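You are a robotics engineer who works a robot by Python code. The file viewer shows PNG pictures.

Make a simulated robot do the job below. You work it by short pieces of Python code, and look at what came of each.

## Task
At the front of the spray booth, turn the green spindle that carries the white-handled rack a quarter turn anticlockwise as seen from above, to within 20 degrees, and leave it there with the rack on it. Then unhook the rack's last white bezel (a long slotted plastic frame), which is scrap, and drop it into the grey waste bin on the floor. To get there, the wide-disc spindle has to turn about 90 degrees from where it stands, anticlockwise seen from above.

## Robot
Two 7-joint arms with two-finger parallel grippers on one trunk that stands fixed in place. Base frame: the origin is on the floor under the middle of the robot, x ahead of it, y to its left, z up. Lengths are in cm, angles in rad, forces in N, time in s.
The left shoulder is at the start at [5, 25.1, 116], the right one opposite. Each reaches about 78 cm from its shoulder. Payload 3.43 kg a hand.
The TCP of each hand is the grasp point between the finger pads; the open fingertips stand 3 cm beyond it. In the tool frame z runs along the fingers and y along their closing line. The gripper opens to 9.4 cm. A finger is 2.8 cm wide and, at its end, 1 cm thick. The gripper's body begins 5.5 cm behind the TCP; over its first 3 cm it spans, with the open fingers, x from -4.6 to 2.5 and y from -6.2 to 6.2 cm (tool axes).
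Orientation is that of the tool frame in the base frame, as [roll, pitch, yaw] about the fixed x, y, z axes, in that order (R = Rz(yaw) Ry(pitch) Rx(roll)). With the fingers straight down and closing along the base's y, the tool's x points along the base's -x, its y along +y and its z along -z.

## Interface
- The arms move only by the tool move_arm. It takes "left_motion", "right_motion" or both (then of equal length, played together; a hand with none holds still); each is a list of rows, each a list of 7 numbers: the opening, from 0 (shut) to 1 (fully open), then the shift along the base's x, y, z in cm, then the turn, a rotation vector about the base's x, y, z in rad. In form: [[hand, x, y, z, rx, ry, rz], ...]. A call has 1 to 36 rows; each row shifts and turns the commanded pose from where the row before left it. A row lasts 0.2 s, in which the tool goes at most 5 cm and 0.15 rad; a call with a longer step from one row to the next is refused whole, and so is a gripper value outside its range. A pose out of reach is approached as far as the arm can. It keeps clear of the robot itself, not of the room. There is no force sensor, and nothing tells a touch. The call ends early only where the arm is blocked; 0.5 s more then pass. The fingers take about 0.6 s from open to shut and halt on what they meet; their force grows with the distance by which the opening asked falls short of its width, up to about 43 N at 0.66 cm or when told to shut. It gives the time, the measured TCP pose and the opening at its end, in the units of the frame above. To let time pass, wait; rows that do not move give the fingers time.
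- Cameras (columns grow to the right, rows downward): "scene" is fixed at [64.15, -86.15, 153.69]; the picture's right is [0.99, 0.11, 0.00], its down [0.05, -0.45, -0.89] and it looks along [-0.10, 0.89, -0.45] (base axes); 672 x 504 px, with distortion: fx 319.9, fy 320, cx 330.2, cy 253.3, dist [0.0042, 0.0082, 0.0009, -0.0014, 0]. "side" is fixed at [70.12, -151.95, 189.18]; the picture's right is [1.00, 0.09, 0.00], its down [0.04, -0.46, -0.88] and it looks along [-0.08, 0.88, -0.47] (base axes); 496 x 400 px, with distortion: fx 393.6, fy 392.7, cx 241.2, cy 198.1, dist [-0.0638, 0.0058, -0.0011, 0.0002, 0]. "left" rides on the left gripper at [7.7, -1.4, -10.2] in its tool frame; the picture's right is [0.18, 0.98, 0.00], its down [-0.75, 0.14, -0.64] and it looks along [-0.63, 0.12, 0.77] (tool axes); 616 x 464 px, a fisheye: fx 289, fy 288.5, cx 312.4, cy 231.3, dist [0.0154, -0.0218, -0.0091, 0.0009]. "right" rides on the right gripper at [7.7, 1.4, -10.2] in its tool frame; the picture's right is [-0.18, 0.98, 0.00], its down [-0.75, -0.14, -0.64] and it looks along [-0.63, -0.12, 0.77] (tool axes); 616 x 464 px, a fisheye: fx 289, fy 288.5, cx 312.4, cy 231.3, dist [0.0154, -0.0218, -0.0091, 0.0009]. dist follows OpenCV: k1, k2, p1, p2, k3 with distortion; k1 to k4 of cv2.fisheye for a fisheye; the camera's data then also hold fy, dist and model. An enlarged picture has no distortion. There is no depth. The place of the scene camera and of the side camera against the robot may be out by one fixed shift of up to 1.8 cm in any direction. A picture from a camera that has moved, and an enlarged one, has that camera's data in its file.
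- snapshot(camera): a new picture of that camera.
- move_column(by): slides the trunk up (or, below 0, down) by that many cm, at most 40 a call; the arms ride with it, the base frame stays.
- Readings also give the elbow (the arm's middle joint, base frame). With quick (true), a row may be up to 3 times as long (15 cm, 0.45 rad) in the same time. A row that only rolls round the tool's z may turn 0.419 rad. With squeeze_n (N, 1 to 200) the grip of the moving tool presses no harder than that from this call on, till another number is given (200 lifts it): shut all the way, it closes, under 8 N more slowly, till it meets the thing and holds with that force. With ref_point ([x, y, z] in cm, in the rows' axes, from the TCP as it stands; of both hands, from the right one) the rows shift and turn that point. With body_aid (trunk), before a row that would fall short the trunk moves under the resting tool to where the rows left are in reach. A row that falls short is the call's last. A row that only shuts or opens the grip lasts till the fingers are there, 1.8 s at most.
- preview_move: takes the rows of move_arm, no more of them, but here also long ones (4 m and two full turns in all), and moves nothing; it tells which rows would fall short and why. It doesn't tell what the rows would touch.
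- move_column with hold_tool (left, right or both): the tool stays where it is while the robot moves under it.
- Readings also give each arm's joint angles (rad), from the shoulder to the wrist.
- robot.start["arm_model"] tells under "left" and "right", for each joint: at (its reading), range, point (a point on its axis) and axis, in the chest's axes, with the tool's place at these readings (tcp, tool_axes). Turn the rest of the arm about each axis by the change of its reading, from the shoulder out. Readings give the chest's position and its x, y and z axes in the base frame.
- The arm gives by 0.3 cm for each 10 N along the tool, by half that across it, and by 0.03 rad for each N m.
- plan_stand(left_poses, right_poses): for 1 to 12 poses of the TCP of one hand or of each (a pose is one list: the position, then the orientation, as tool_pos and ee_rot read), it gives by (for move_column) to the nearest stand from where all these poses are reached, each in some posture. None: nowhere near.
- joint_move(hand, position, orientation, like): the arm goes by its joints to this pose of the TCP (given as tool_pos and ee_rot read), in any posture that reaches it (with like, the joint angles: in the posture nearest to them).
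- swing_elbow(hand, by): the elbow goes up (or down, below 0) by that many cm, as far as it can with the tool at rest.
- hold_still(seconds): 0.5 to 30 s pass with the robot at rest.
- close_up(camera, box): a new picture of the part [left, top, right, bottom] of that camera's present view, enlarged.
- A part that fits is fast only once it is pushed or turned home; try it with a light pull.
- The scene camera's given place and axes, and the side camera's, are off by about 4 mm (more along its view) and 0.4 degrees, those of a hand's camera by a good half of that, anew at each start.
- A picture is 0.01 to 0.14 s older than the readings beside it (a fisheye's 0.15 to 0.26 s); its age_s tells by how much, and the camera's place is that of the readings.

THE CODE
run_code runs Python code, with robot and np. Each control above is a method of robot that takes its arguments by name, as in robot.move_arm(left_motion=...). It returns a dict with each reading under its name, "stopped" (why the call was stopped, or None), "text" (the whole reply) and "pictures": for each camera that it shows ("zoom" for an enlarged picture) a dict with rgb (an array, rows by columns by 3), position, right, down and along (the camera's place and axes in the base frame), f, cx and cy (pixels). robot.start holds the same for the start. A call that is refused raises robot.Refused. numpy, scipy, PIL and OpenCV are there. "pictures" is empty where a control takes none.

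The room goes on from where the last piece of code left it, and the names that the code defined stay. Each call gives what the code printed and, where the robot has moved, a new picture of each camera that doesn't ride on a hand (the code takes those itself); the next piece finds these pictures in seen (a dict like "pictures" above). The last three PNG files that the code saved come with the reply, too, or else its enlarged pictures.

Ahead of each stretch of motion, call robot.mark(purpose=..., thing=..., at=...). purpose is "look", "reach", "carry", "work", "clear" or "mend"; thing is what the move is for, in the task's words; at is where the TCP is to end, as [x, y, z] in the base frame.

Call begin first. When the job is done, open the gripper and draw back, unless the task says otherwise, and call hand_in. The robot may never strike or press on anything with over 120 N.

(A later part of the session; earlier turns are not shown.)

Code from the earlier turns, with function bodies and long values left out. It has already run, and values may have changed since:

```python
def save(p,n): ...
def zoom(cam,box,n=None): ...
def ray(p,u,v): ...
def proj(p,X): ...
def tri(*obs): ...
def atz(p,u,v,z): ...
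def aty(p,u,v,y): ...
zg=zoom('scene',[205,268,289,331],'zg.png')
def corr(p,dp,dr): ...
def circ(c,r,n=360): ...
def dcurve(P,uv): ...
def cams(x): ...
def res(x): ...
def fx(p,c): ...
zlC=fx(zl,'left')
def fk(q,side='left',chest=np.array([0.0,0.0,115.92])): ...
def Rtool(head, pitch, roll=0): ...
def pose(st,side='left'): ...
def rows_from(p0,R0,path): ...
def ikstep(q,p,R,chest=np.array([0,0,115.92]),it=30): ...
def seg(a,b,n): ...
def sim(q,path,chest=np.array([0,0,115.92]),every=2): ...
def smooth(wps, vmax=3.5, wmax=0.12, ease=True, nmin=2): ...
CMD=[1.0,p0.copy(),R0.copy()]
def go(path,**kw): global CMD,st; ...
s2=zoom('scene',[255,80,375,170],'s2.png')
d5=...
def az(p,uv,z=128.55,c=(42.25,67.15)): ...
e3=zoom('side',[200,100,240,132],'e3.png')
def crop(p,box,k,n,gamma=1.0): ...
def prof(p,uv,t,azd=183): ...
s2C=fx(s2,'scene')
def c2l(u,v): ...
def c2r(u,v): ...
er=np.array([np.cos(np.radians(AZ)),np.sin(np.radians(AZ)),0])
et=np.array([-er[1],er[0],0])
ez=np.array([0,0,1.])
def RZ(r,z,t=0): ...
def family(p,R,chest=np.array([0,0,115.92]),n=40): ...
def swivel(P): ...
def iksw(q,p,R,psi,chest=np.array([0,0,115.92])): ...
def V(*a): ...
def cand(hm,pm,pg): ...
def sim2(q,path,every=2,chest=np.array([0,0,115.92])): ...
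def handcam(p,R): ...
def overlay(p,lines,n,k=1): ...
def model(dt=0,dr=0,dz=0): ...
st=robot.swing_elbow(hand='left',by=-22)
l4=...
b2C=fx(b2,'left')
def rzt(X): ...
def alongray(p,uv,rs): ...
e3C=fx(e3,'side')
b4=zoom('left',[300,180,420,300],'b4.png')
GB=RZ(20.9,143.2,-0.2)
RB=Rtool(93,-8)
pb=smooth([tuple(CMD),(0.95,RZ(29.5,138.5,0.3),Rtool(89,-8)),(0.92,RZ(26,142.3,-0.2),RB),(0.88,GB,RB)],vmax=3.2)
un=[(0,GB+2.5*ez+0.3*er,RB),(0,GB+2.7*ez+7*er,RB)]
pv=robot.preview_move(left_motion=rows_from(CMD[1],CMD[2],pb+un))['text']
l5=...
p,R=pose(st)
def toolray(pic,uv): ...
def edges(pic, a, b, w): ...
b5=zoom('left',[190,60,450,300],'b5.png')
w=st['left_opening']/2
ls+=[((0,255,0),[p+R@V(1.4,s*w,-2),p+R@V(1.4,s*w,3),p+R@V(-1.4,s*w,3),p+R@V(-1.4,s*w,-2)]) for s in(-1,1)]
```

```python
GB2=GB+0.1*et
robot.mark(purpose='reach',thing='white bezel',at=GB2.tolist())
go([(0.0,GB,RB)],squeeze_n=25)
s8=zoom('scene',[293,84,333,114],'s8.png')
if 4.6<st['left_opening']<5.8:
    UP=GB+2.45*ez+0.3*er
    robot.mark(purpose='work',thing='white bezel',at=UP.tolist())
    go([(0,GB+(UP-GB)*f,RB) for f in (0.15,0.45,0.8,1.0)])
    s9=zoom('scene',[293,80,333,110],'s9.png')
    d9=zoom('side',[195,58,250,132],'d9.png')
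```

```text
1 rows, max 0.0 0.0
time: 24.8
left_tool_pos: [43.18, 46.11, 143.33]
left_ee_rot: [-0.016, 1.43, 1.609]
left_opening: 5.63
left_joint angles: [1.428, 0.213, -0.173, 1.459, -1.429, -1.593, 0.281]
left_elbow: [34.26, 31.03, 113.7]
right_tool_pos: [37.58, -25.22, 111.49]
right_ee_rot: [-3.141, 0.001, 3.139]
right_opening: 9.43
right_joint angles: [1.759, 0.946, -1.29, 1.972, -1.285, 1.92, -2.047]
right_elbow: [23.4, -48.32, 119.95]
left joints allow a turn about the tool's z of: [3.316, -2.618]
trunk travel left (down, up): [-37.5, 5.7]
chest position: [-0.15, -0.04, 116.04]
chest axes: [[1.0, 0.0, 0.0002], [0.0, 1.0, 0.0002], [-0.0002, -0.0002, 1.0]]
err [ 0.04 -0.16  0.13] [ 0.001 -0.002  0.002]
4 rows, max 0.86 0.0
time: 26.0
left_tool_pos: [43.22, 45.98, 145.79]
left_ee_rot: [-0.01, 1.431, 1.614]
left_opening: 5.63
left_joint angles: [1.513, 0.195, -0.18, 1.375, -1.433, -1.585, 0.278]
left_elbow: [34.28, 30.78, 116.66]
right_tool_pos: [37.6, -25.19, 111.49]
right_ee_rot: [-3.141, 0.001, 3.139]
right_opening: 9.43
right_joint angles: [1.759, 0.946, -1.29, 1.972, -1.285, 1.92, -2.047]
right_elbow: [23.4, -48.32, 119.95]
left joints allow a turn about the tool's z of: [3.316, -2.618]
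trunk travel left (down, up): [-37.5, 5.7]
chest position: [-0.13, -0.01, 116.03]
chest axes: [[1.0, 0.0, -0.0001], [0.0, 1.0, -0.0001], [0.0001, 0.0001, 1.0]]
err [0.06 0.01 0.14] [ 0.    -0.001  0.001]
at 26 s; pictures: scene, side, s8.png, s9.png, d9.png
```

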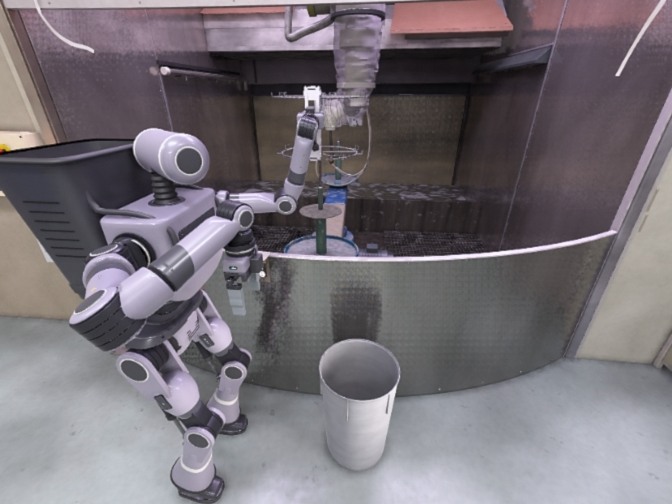

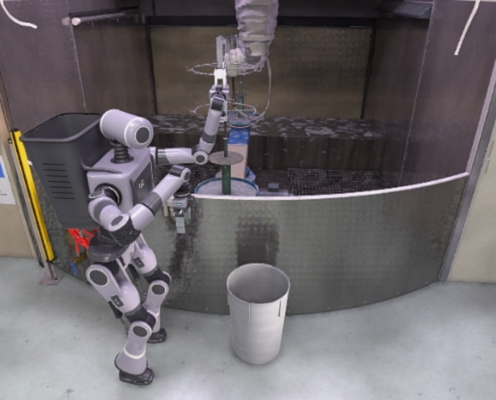

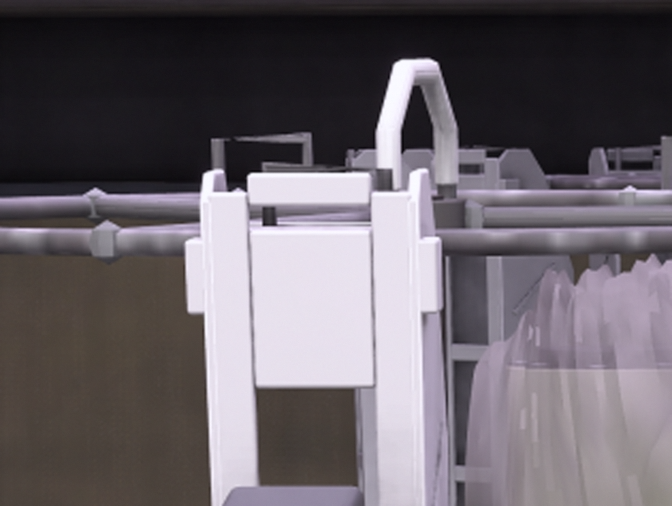

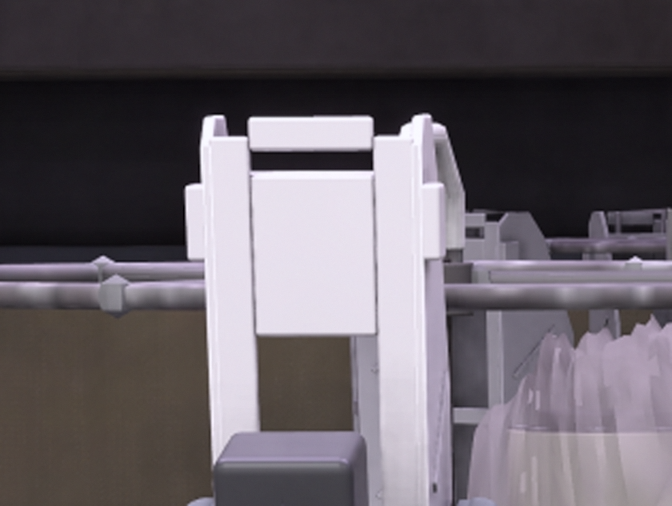

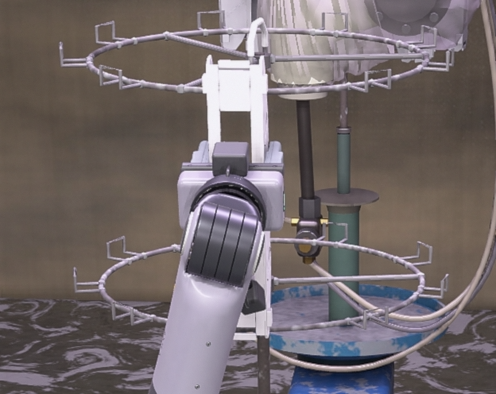

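```python
print('gauge',tri((fx(zg,'scene'),455,42),(zlC,133,272)))
for uv in ((135,287),(210,70),(281,117),(192,306)):print(atz(zlC,*uv,88.3).round(1))
BIN=V(65.6,13.7,49.9)
OUT=UP+6*er+0.15*ez
for D,hd,yy in ((16,0,12),(16,10,12.5),(18,10,12.5),(14,10,12.5)):
    T=V(65,yy,67.5+D)
    w3=[(0,OUT,RB),(0,V(50,29,138),Rtool(68,-8)),(0,V(60,17,113),Rtool(30,-5)),(0,T,Rtool(hd,-1))]
    path=smooth([tuple(CMD)]+w3,vmax=4.2,wmax=0.12)
    print(D,hd,len(path),robot.preview_move(left_motion=rows_from(CMD[1],CMD[2],path))['text'])
    sim2(st['left_joint angles'],path,every=4)
```

```text
gauge (array([20.2 , 33.69, 81.11]), [0.0, 0.0])
[22.6 33.  88.3]
[ 9.  34.3 88.3]
[ 9.8 42.1 88.3]
[22.8 40.6 88.3]
16 0 22 every row is in reach
3 [ 46.  35. 144.] q [ 1.48 -0.01 -0.3   1.39 -1.49 -1.71  0.29] el [ 35.  24. 115.] wr [ 44.  16. 141.] psi -70.0 0.0
7 [ 53.  25. 133.] q [ 1.15 -0.15 -0.37  1.62 -1.27 -1.59  0.45] el [ 32.  20. 106.] wr [ 43.   9. 130.] psi -73.0 0.0
11 [ 58.  19. 119.] q [ 0.8  -0.13 -0.48  1.67 -1.11 -1.36  0.73] el [27. 20. 97.] wr [ 43.   7. 117.] psi -76.0 0.0
15 [ 62.  15. 104.] q [ 0.56 -0.01 -0.56  1.55 -1.03 -1.01  1.07] el [22. 24. 92.] wr [ 44.   9. 103.] psi -73.0 0.0
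19 [65. 12. 88.] q [ 0.52  0.07 -0.68  1.13 -1.32 -0.64  1.7 ] el [21. 26. 91.] wr [46. 11. 87.] psi -64.0 0.0
21 [65. 12. 84.] q [ 0.56  0.07 -0.77  0.93 -1.51 -0.61  2.01] el [22. 26. 92.] wr [46. 12. 83.] psi -58.0 0.0
16 10 22 every row is in reach
3 [ 46.  35. 144.] q [ 1.48 -0.01 -0.3   1.39 -1.49 -1.71  0.29] el [ 35.  24. 115.] wr [ 44.  16. 141.] psi -70.0 0.0
7 [ 53.  25. 133.] q [ 1.14 -0.15 -0.37  1.62 -1.27 -1.59  0.45] el [ 32.  20. 105.] wr [ 43.   9. 130.] psi -73.0 0.0
11 [ 58.  19. 119.] q [ 0.79 -0.13 -0.47  1.68 -1.09 -1.35  0.73] el [27. 20. 97.] wr [ 43.   7. 117.] psi -76.0 0.0
15 [ 62.  15. 104.] q [ 0.57 -0.03 -0.56  1.53 -1.07 -1.04  1.09] el [23. 23. 92.] wr [ 44.   8. 103.] psi -74.0 0.0
19 [65. 13. 88.] q [ 0.55  0.01 -0.69  1.07 -1.33 -0.8   1.69] el [22. 24. 91.] wr [46.  9. 87.] psi -67.0 0.0
21 [65. 12. 83.] q [ 0.59 -0.01 -0.76  0.85 -1.46 -0.78  1.94] el [23. 23. 92.] wr [46.  9. 83.] psi -62.0 0.0
18 10 21 every row is in reach
3 [ 46.  35. 144.] q [ 1.47 -0.01 -0.3   1.4  -1.49 -1.71  0.29] el [ 35.  24. 115.] wr [ 44.  16. 141.] psi -70.0 0.0
7 [ 53.  25. 132.] q [ 1.13 -0.15 -0.38  1.63 -1.26 -1.58  0.46] el [ 32.  20. 105.] wr [ 43.   9. 130.] psi -73.0 0.0
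11 [ 59.  18. 118.] q [ 0.77 -0.12 -0.48  1.68 -1.08 -1.33  0.75] el [27. 21. 96.] wr [ 43.   7. 116.] psi -76.0 0.0
15 [ 62.  15. 102.] q [ 0.56 -0.02 -0.57  1.49 -1.08 -1.01  1.13] el [22. 24. 92.] wr [ 45.   8. 101.] psi -73.0 0.0
19 [65. 13. 87.] q [ 0.56  0.01 -0.7   1.02 -1.35 -0.77  1.74] el [22. 24. 91.] wr [46.  9. 87.] psi -66.0 0.0
20 [65. 12. 86.] q [ 0.57  0.   -0.72  0.95 -1.4  -0.77  1.82] el [22. 24. 92.] wr [46.  9. 85.] psi -64.0 0.0
14 10 22 every row is in reach
3 [ 46.  35. 144.] q [ 1.47 -0.01 -0.3   1.4  -1.49 -1.71  0.29] el [ 35.  24. 115.] wr [ 44.  16. 141.] psi -70.0 0.0
7 [ 53.  25. 132.] q [ 1.13 -0.15 -0.38  1.63 -1.26 -1.58  0.46] el [ 32.  20. 105.] wr [ 43.   9. 130.] psi -73.0 0.0
11 [ 59.  18. 118.] q [ 0.77 -0.12 -0.48  1.68 -1.08 -1.33  0.75] el [27. 21. 96.] wr [ 43.   7. 116.] psi -76.0 0.0
15 [ 62.  15. 102.] q [ 0.56 -0.02 -0.57  1.5  -1.09 -1.02  1.13] el [22. 23. 92.] wr [ 45.   8. 101.] psi -73.0 0.0
19 [65. 13. 86.] q [ 0.56 -0.   -0.71  0.98 -1.39 -0.8   1.79] el [22. 24. 91.] wr [46.  9. 86.] psi -65.0 0.0
21 [65. 13. 82.] q [ 0.62 -0.04 -0.8   0.71 -1.52 -0.8   2.08] el [23. 23. 93.] wr [46.  9. 81.] psi -60.0 0.0
at 26 s; pictures: scene, side
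```

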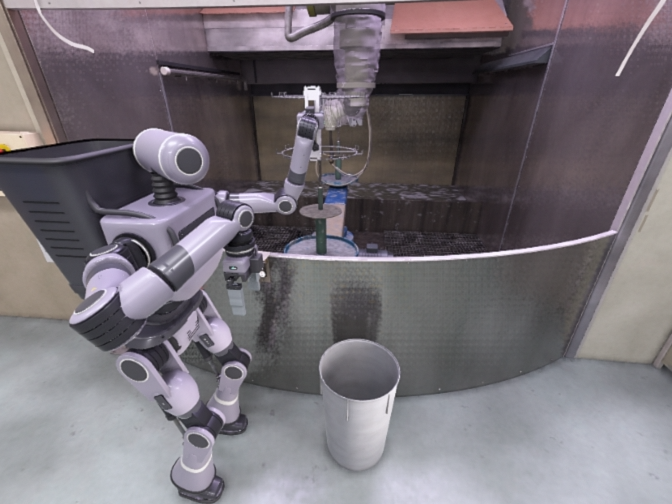

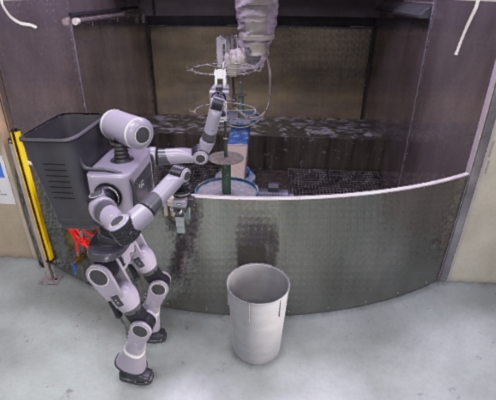

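```python
OUT=UP+7*er+0.15*ez
robot.mark(purpose='work',thing='white bezel',at=OUT.tolist())
go([(0,UP+d*er+0.15*min(1,d)*ez,RB) for d in (0.3,0.9,1.8,3.0,4.5,6.0,7.0)])
s10=zoom('scene',[255,70,375,170],'s10.png')
d10=zoom('side',[172,52,272,132],'d10.png')
l6=robot.snapshot(camera='left')['pictures']['left'];save(l6,'l6.png')
```

```text
7 rows, max 1.5 0.0
time: 27.9
left_tool_pos: [43.5, 38.93, 145.69]
left_ee_rot: [-0.008, 1.431, 1.616]
left_opening: 5.63
left_joint angles: [1.534, 0.075, -0.265, 1.349, -1.527, -1.691, 0.265]
left_elbow: [34.68, 26.92, 116.54]
right_tool_pos: [37.6, -25.19, 111.49]
right_ee_rot: [-3.141, 0.001, 3.139]
right_opening: 9.43
right_joint angles: [1.759, 0.946, -1.29, 1.972, -1.285, 1.92, -2.047]
right_elbow: [23.4, -48.32, 119.95]
left joints allow a turn about the tool's z of: [3.316, -2.618]
trunk travel left (down, up): [-37.5, 5.7]
chest position: [-0.13, -0.01, 116.03]
chest axes: [[1.0, 0.0, -0.0001], [0.0, 1.0, -0.0001], [0.0001, 0.0001, 1.0]]
err [-0.03 -0.05 -0.11] [ 0.    -0.001  0.001]
at 28 s; pictures: scene, side, s10.png, d10.png, l6.png
```

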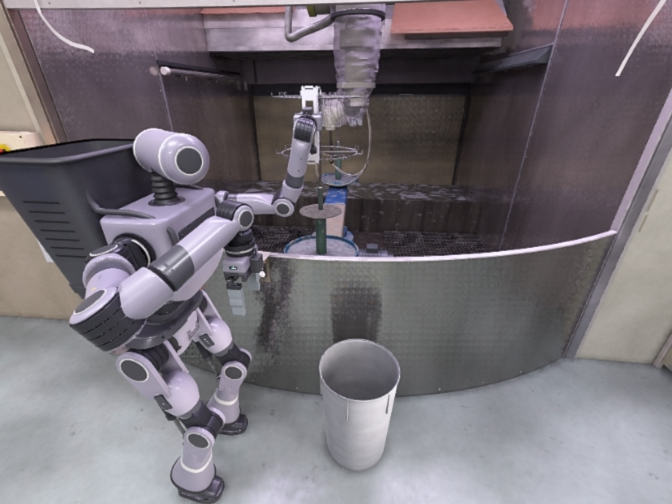

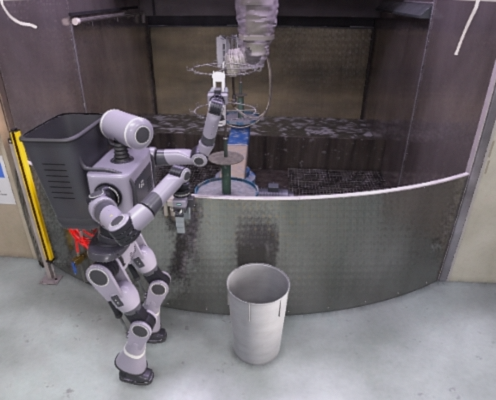

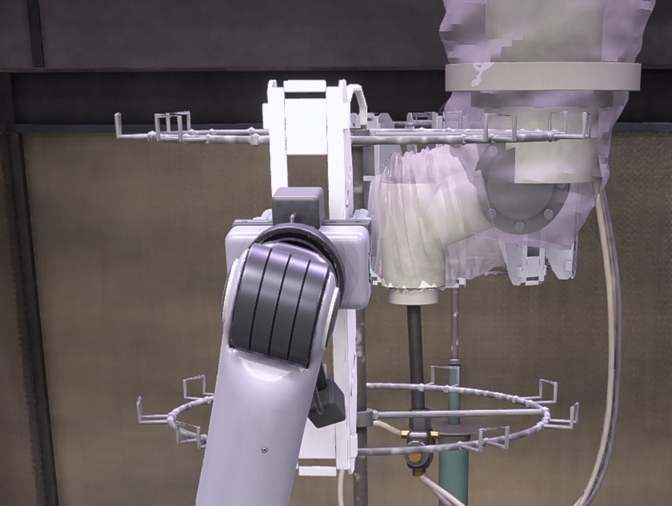

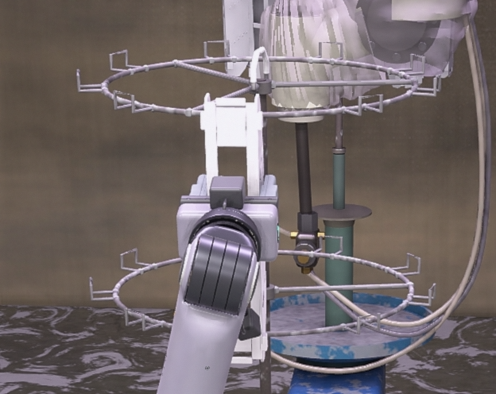

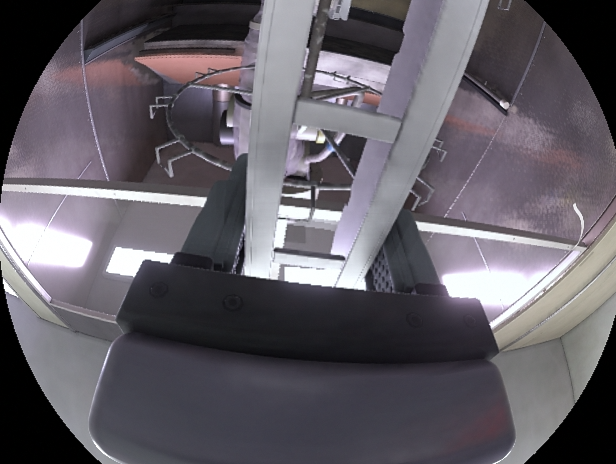

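```python
T=V(64.5,12.3,83.5)
w3=[tuple(CMD),(0,V(49,29,139),Rtool(72,-8)),(0,V(59.5,17,113),Rtool(35,-5)),(0,T,Rtool(12,-2))]
path=smooth(w3,vmax=4.0,wmax=0.12)
pv=robot.preview_move(left_motion=rows_from(CMD[1],CMD[2],path))['text'];print(pv)
if pv.startswith('every row'):
    robot.mark(purpose='carry',thing='white bezel',at=[64.5,12.3,69.5])
    go(path)
    s11=zoom('scene',[170,170,430,470],'s11.png')
    s12=zoom('scene',[255,80,375,170],'s12.png')
    r1=robot.snapshot(camera='right')['pictures']['right'];save(r1,'r1.png')
```

```text
every row is in reach
21 rows, max 4.04 0.108
time: 32.6
left_tool_pos: [64.51, 12.33, 83.46]
left_ee_rot: [0.031, 1.537, 0.248]
left_opening: 5.63
left_joint angles: [0.597, -0.033, -0.785, 0.812, -1.461, -0.852, 1.963]
left_elbow: [23.35, 22.52, 91.92]
right_tool_pos: [37.61, -25.2, 111.48]
right_ee_rot: [-3.141, 0.001, 3.139]
right_opening: 9.43
right_joint angles: [1.761, 0.944, -1.288, 1.97, -1.285, 1.922, -2.047]
right_elbow: [23.33, -48.18, 119.97]
left joints allow a turn about the tool's z of: [5.061, -1.047]
trunk travel left (down, up): [-37.5, 5.7]
chest position: [0.05, 0.12, 115.86]
chest axes: [[1.0, 0.0, -0.0002], [0.0, 1.0, 0.0], [0.0002, 0.0, 1.0]]
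err [ 0.01  0.03 -0.04] [0.001 0.001 0.008]
at 33 s; pictures: scene, side, s11.png, s12.png, r1.png
```

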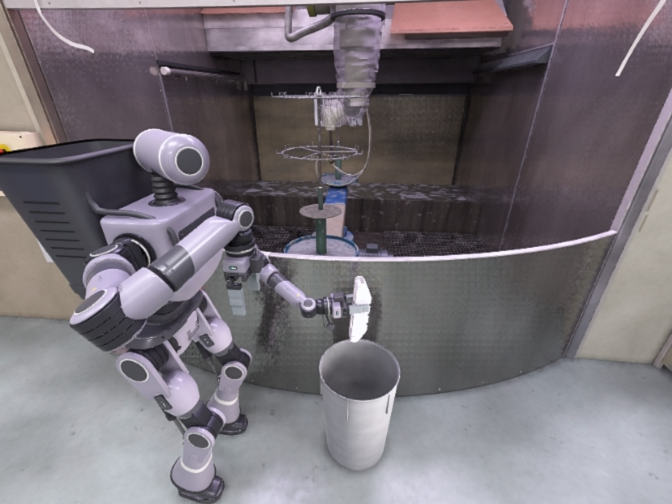

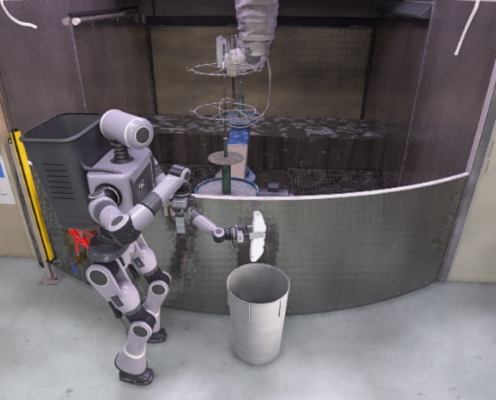

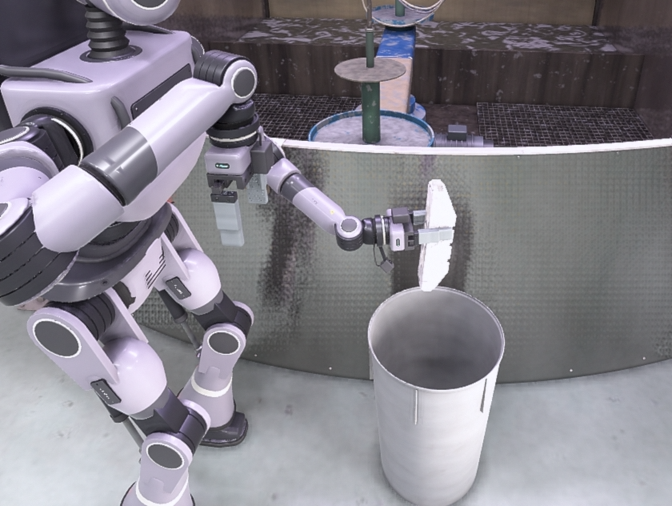

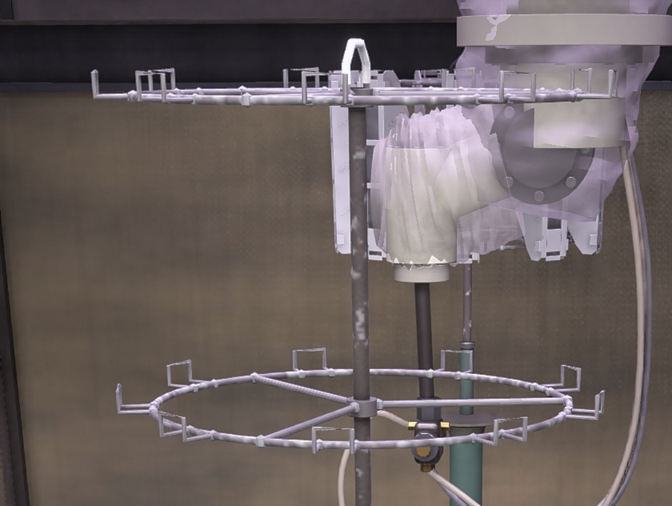

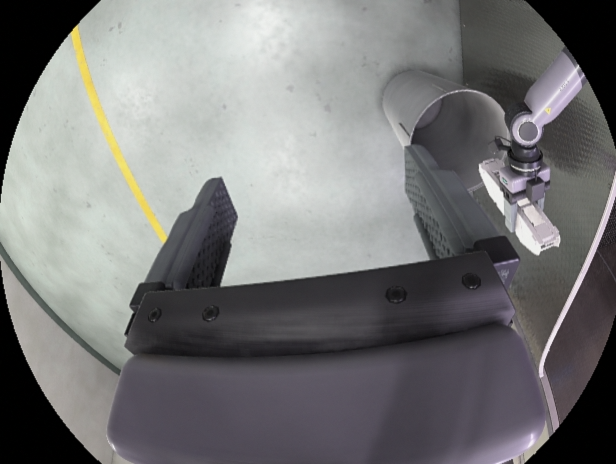

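```python
robot.mark(purpose='carry',thing='white bezel',at=[64.5,12.3,68.5])
st=robot.move_column(by=-15);print(st['text'])
p,R=pose(st);CMD=[0.0,CMD[1]+V(0,0,-15),CMD[2]];print(p-CMD[1])
s13=zoom('scene',[170,170,430,470],'s13.png')
r2=robot.snapshot(camera='right')['pictures']['right'];save(r2,'r2.png')
```

```text
time: 34.9
left_tool_pos: [64.48, 12.13, 68.47]
left_ee_rot: [0.035, 1.537, 0.249]
left_opening: 5.63
left_joint angles: [0.604, -0.024, -0.813, 0.817, -1.431, -0.864, 1.96]
left_elbow: [23.07, 23.12, 77.52]
right_tool_pos: [37.51, -25.1, 96.55]
right_ee_rot: [-3.141, 0.001, 3.139]
right_opening: 9.43
right_joint angles: [1.763, 0.944, -1.29, 1.97, -1.283, 1.922, -2.046]
right_elbow: [23.57, -48.11, 105.36]
trunk travel left (down, up): [-22.5, 20.7]
chest position: [-0.04, -0.04, 100.89]
chest axes: [[1.0, 0.0, -0.0002], [0.0, 1.0, 0.0], [0.0002, 0.0, 1.0]]
[-0.02 -0.17 -0.03]
at 35 s; pictures: scene, side, s13.png, r2.png
```

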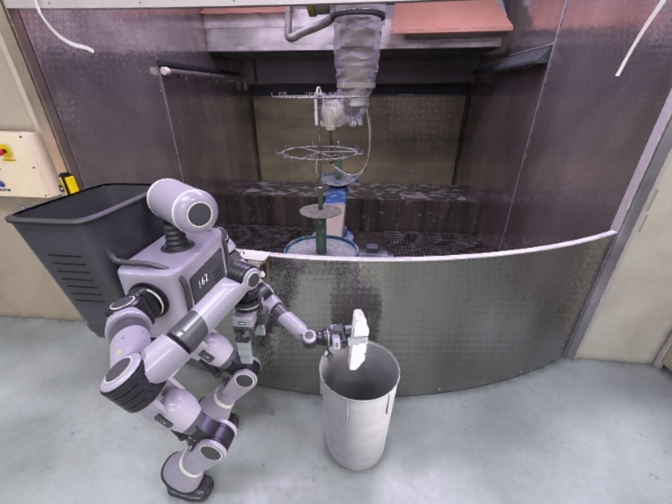

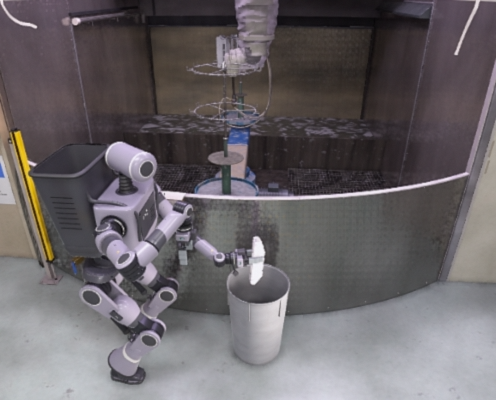

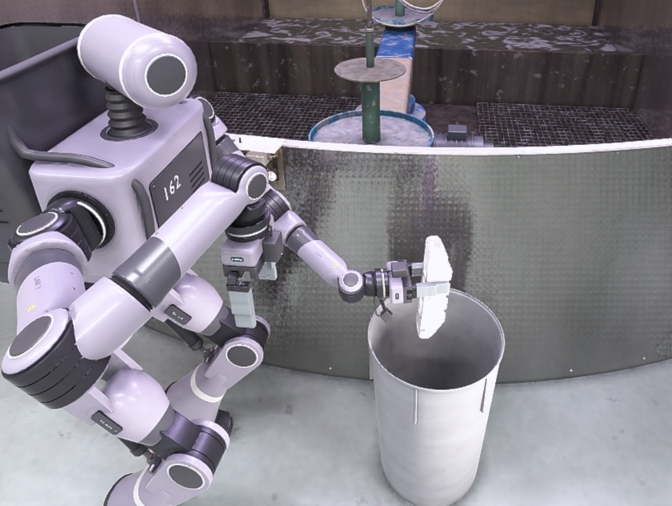

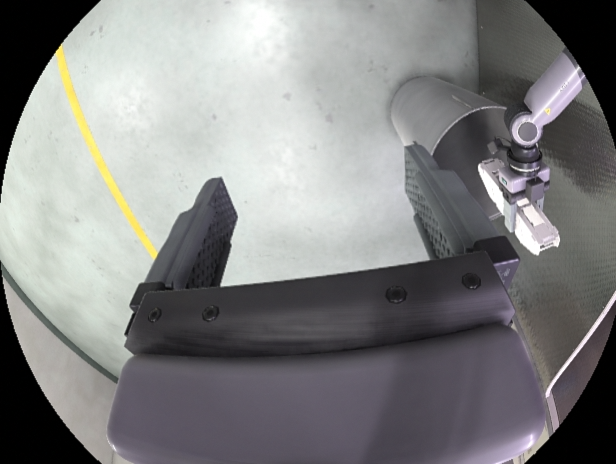

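```python
robot.mark(purpose='clear',thing='white bezel',at=[64.5,12.3,68.5])
go([(1.0,CMD[1],CMD[2])])
s14=zoom('scene',[290,290,430,480],'s14.png')
l7=robot.snapshot(camera='left')['pictures']['left'];save(l7,'l7.png')
```

```text
1 rows, max 0.0 0.0
time: 35.6
left_tool_pos: [64.5, 12.1, 68.46]
left_ee_rot: [0.032, 1.534, 0.242]
left_opening: 9.4
left_joint angles: [0.606, -0.023, -0.817, 0.817, -1.433, -0.86, 1.967]
left_elbow: [23.16, 23.03, 77.12]
right_tool_pos: [37.49, -25.11, 96.5]
right_ee_rot: [-3.141, 0.001, 3.139]
right_opening: 9.43
right_joint angles: [1.761, 0.944, -1.29, 1.972, -1.283, 1.922, -2.046]
right_elbow: [23.39, -48.19, 104.99]
left joints allow a turn about the tool's z of: [5.061, -1.047]
trunk travel left (down, up): [-22.5, 20.7]
chest position: [-0.05, -0.04, 100.89]
chest axes: [[1.0, 0.0, 0.0], [0.0, 1.0, 0.0], [0.0, 0.0, 1.0]]
err [ 0.   -0.2  -0.04] [ 0.002 -0.002  0.001]
at 36 s; pictures: scene, side, s14.png, l7.png
```

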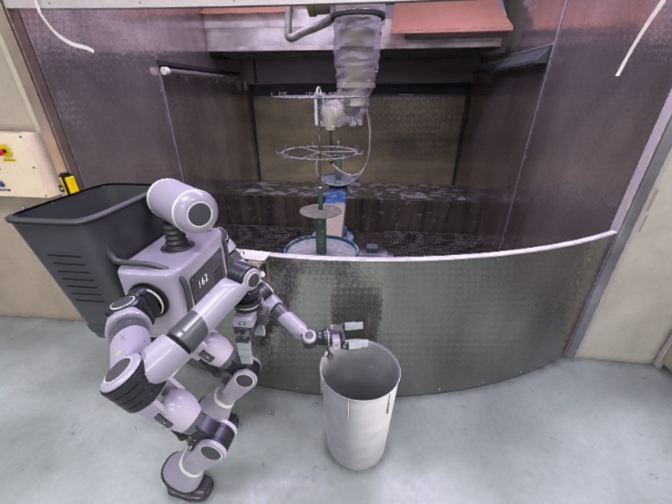

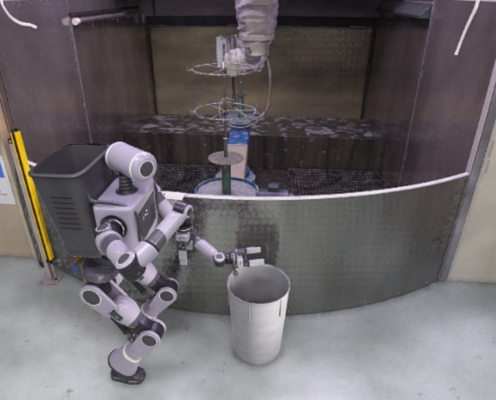

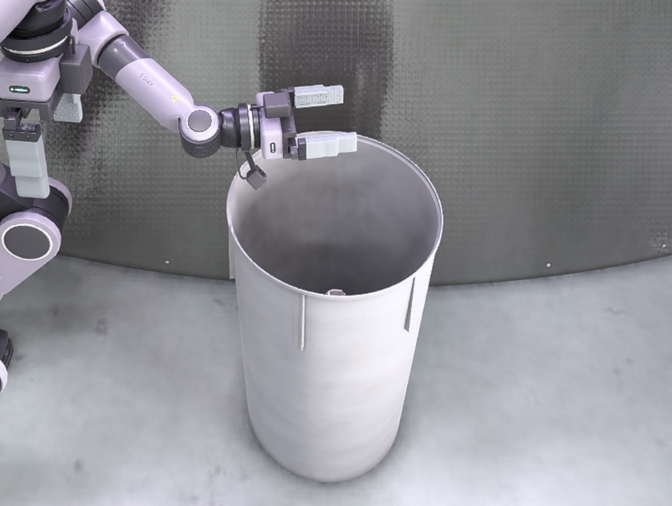

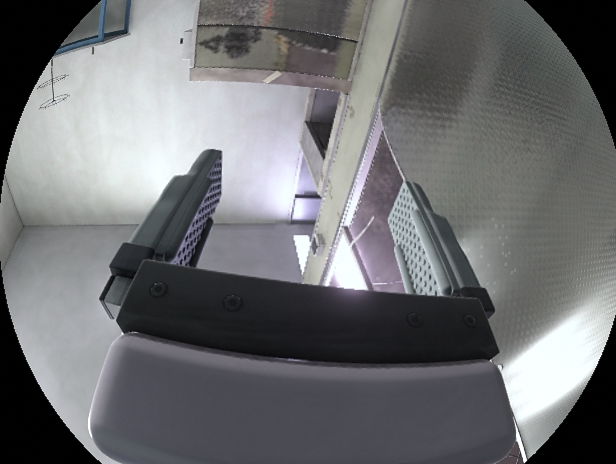

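```python
robot.mark(purpose='clear',thing='grey waste bin',at=[64.5,12.3,83.5])
st=robot.move_column(by=15);print(st['text'])
r3=zoom('right',[370,55,525,210],'r3.png')
s15=zoom('scene',[255,80,375,170]);d15=zoom('side',[172,52,272,127],'d15.png')
s16=zoom('scene',[260,160,344,223],'s16.png')
print('rack picture change',np.abs(s15['rgb'].astype(float)-s12['rgb']).mean())
print('spoke now',az(fx(s15,'scene'),(569,401)),'start',az(fx(s2,'scene'),(377,442)))
```

```text
time: 38.5
left_tool_pos: [64.63, 12.2, 83.38]
left_ee_rot: [0.034, 1.534, 0.244]
left_opening: 9.4
left_joint angles: [0.602, -0.024, -0.806, 0.817, -1.443, -0.855, 1.965]
left_elbow: [22.63, 23.26, 92.21]
right_tool_pos: [37.63, -25.13, 111.43]
right_ee_rot: [-3.141, 0.001, 3.139]
right_opening: 9.43
right_joint angles: [1.761, 0.946, -1.293, 1.974, -1.285, 1.918, -2.047]
right_elbow: [23.45, -48.29, 120.52]
trunk travel left (down, up): [-37.5, 5.7]
chest position: [0.12, -0.01, 115.97]
chest axes: [[1.0, 0.0, 0.0], [0.0, 1.0, 0.0], [0.0, 0.0, 1.0]]
rack picture change 1.4713350508187464
spoke now (np.float64(14.8), np.float64(18.1)) start (np.float64(-76.8), np.float64(16.1))
at 39 s; pictures: scene, side, r3.png, d15.png, s16.png
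```

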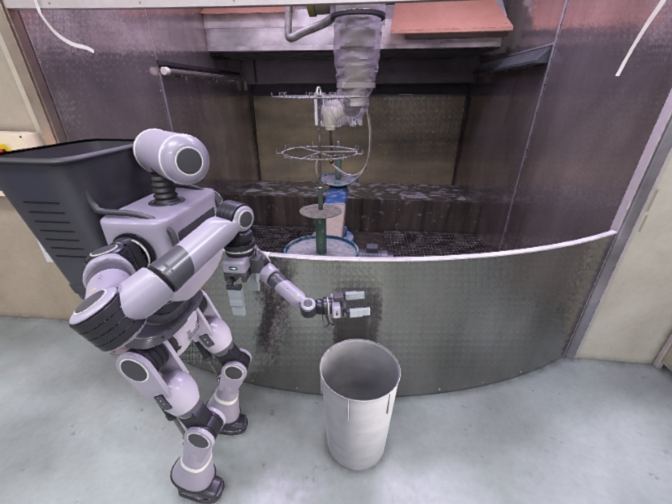

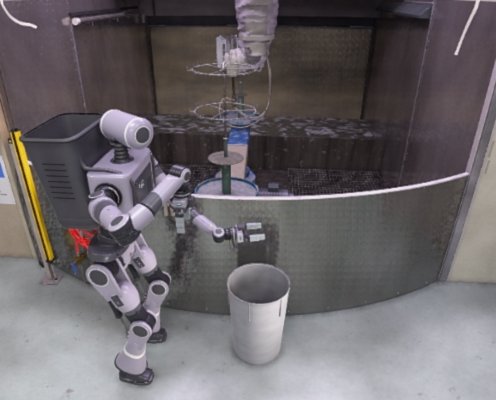

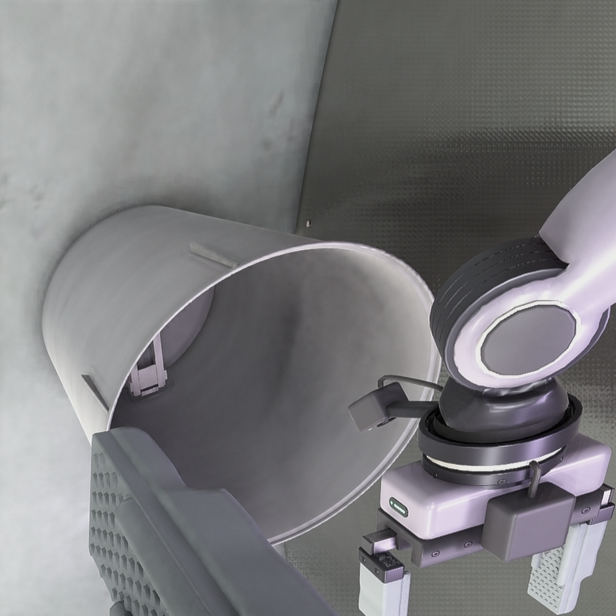

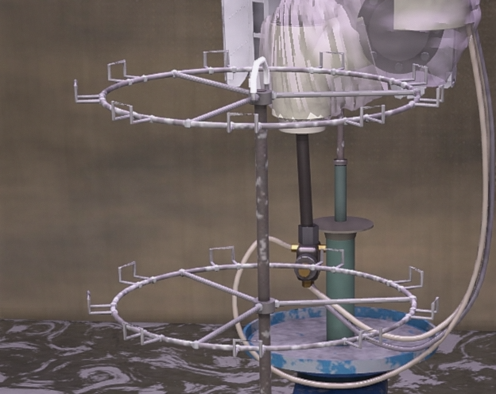

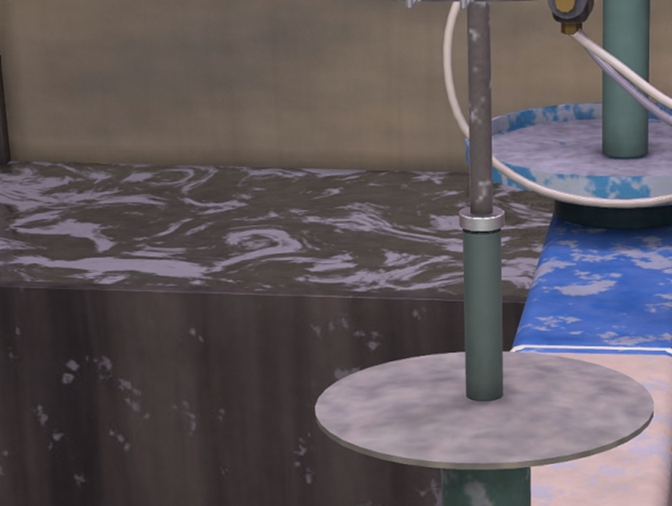

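Request:
hand_in()

```text
Handed in.
```

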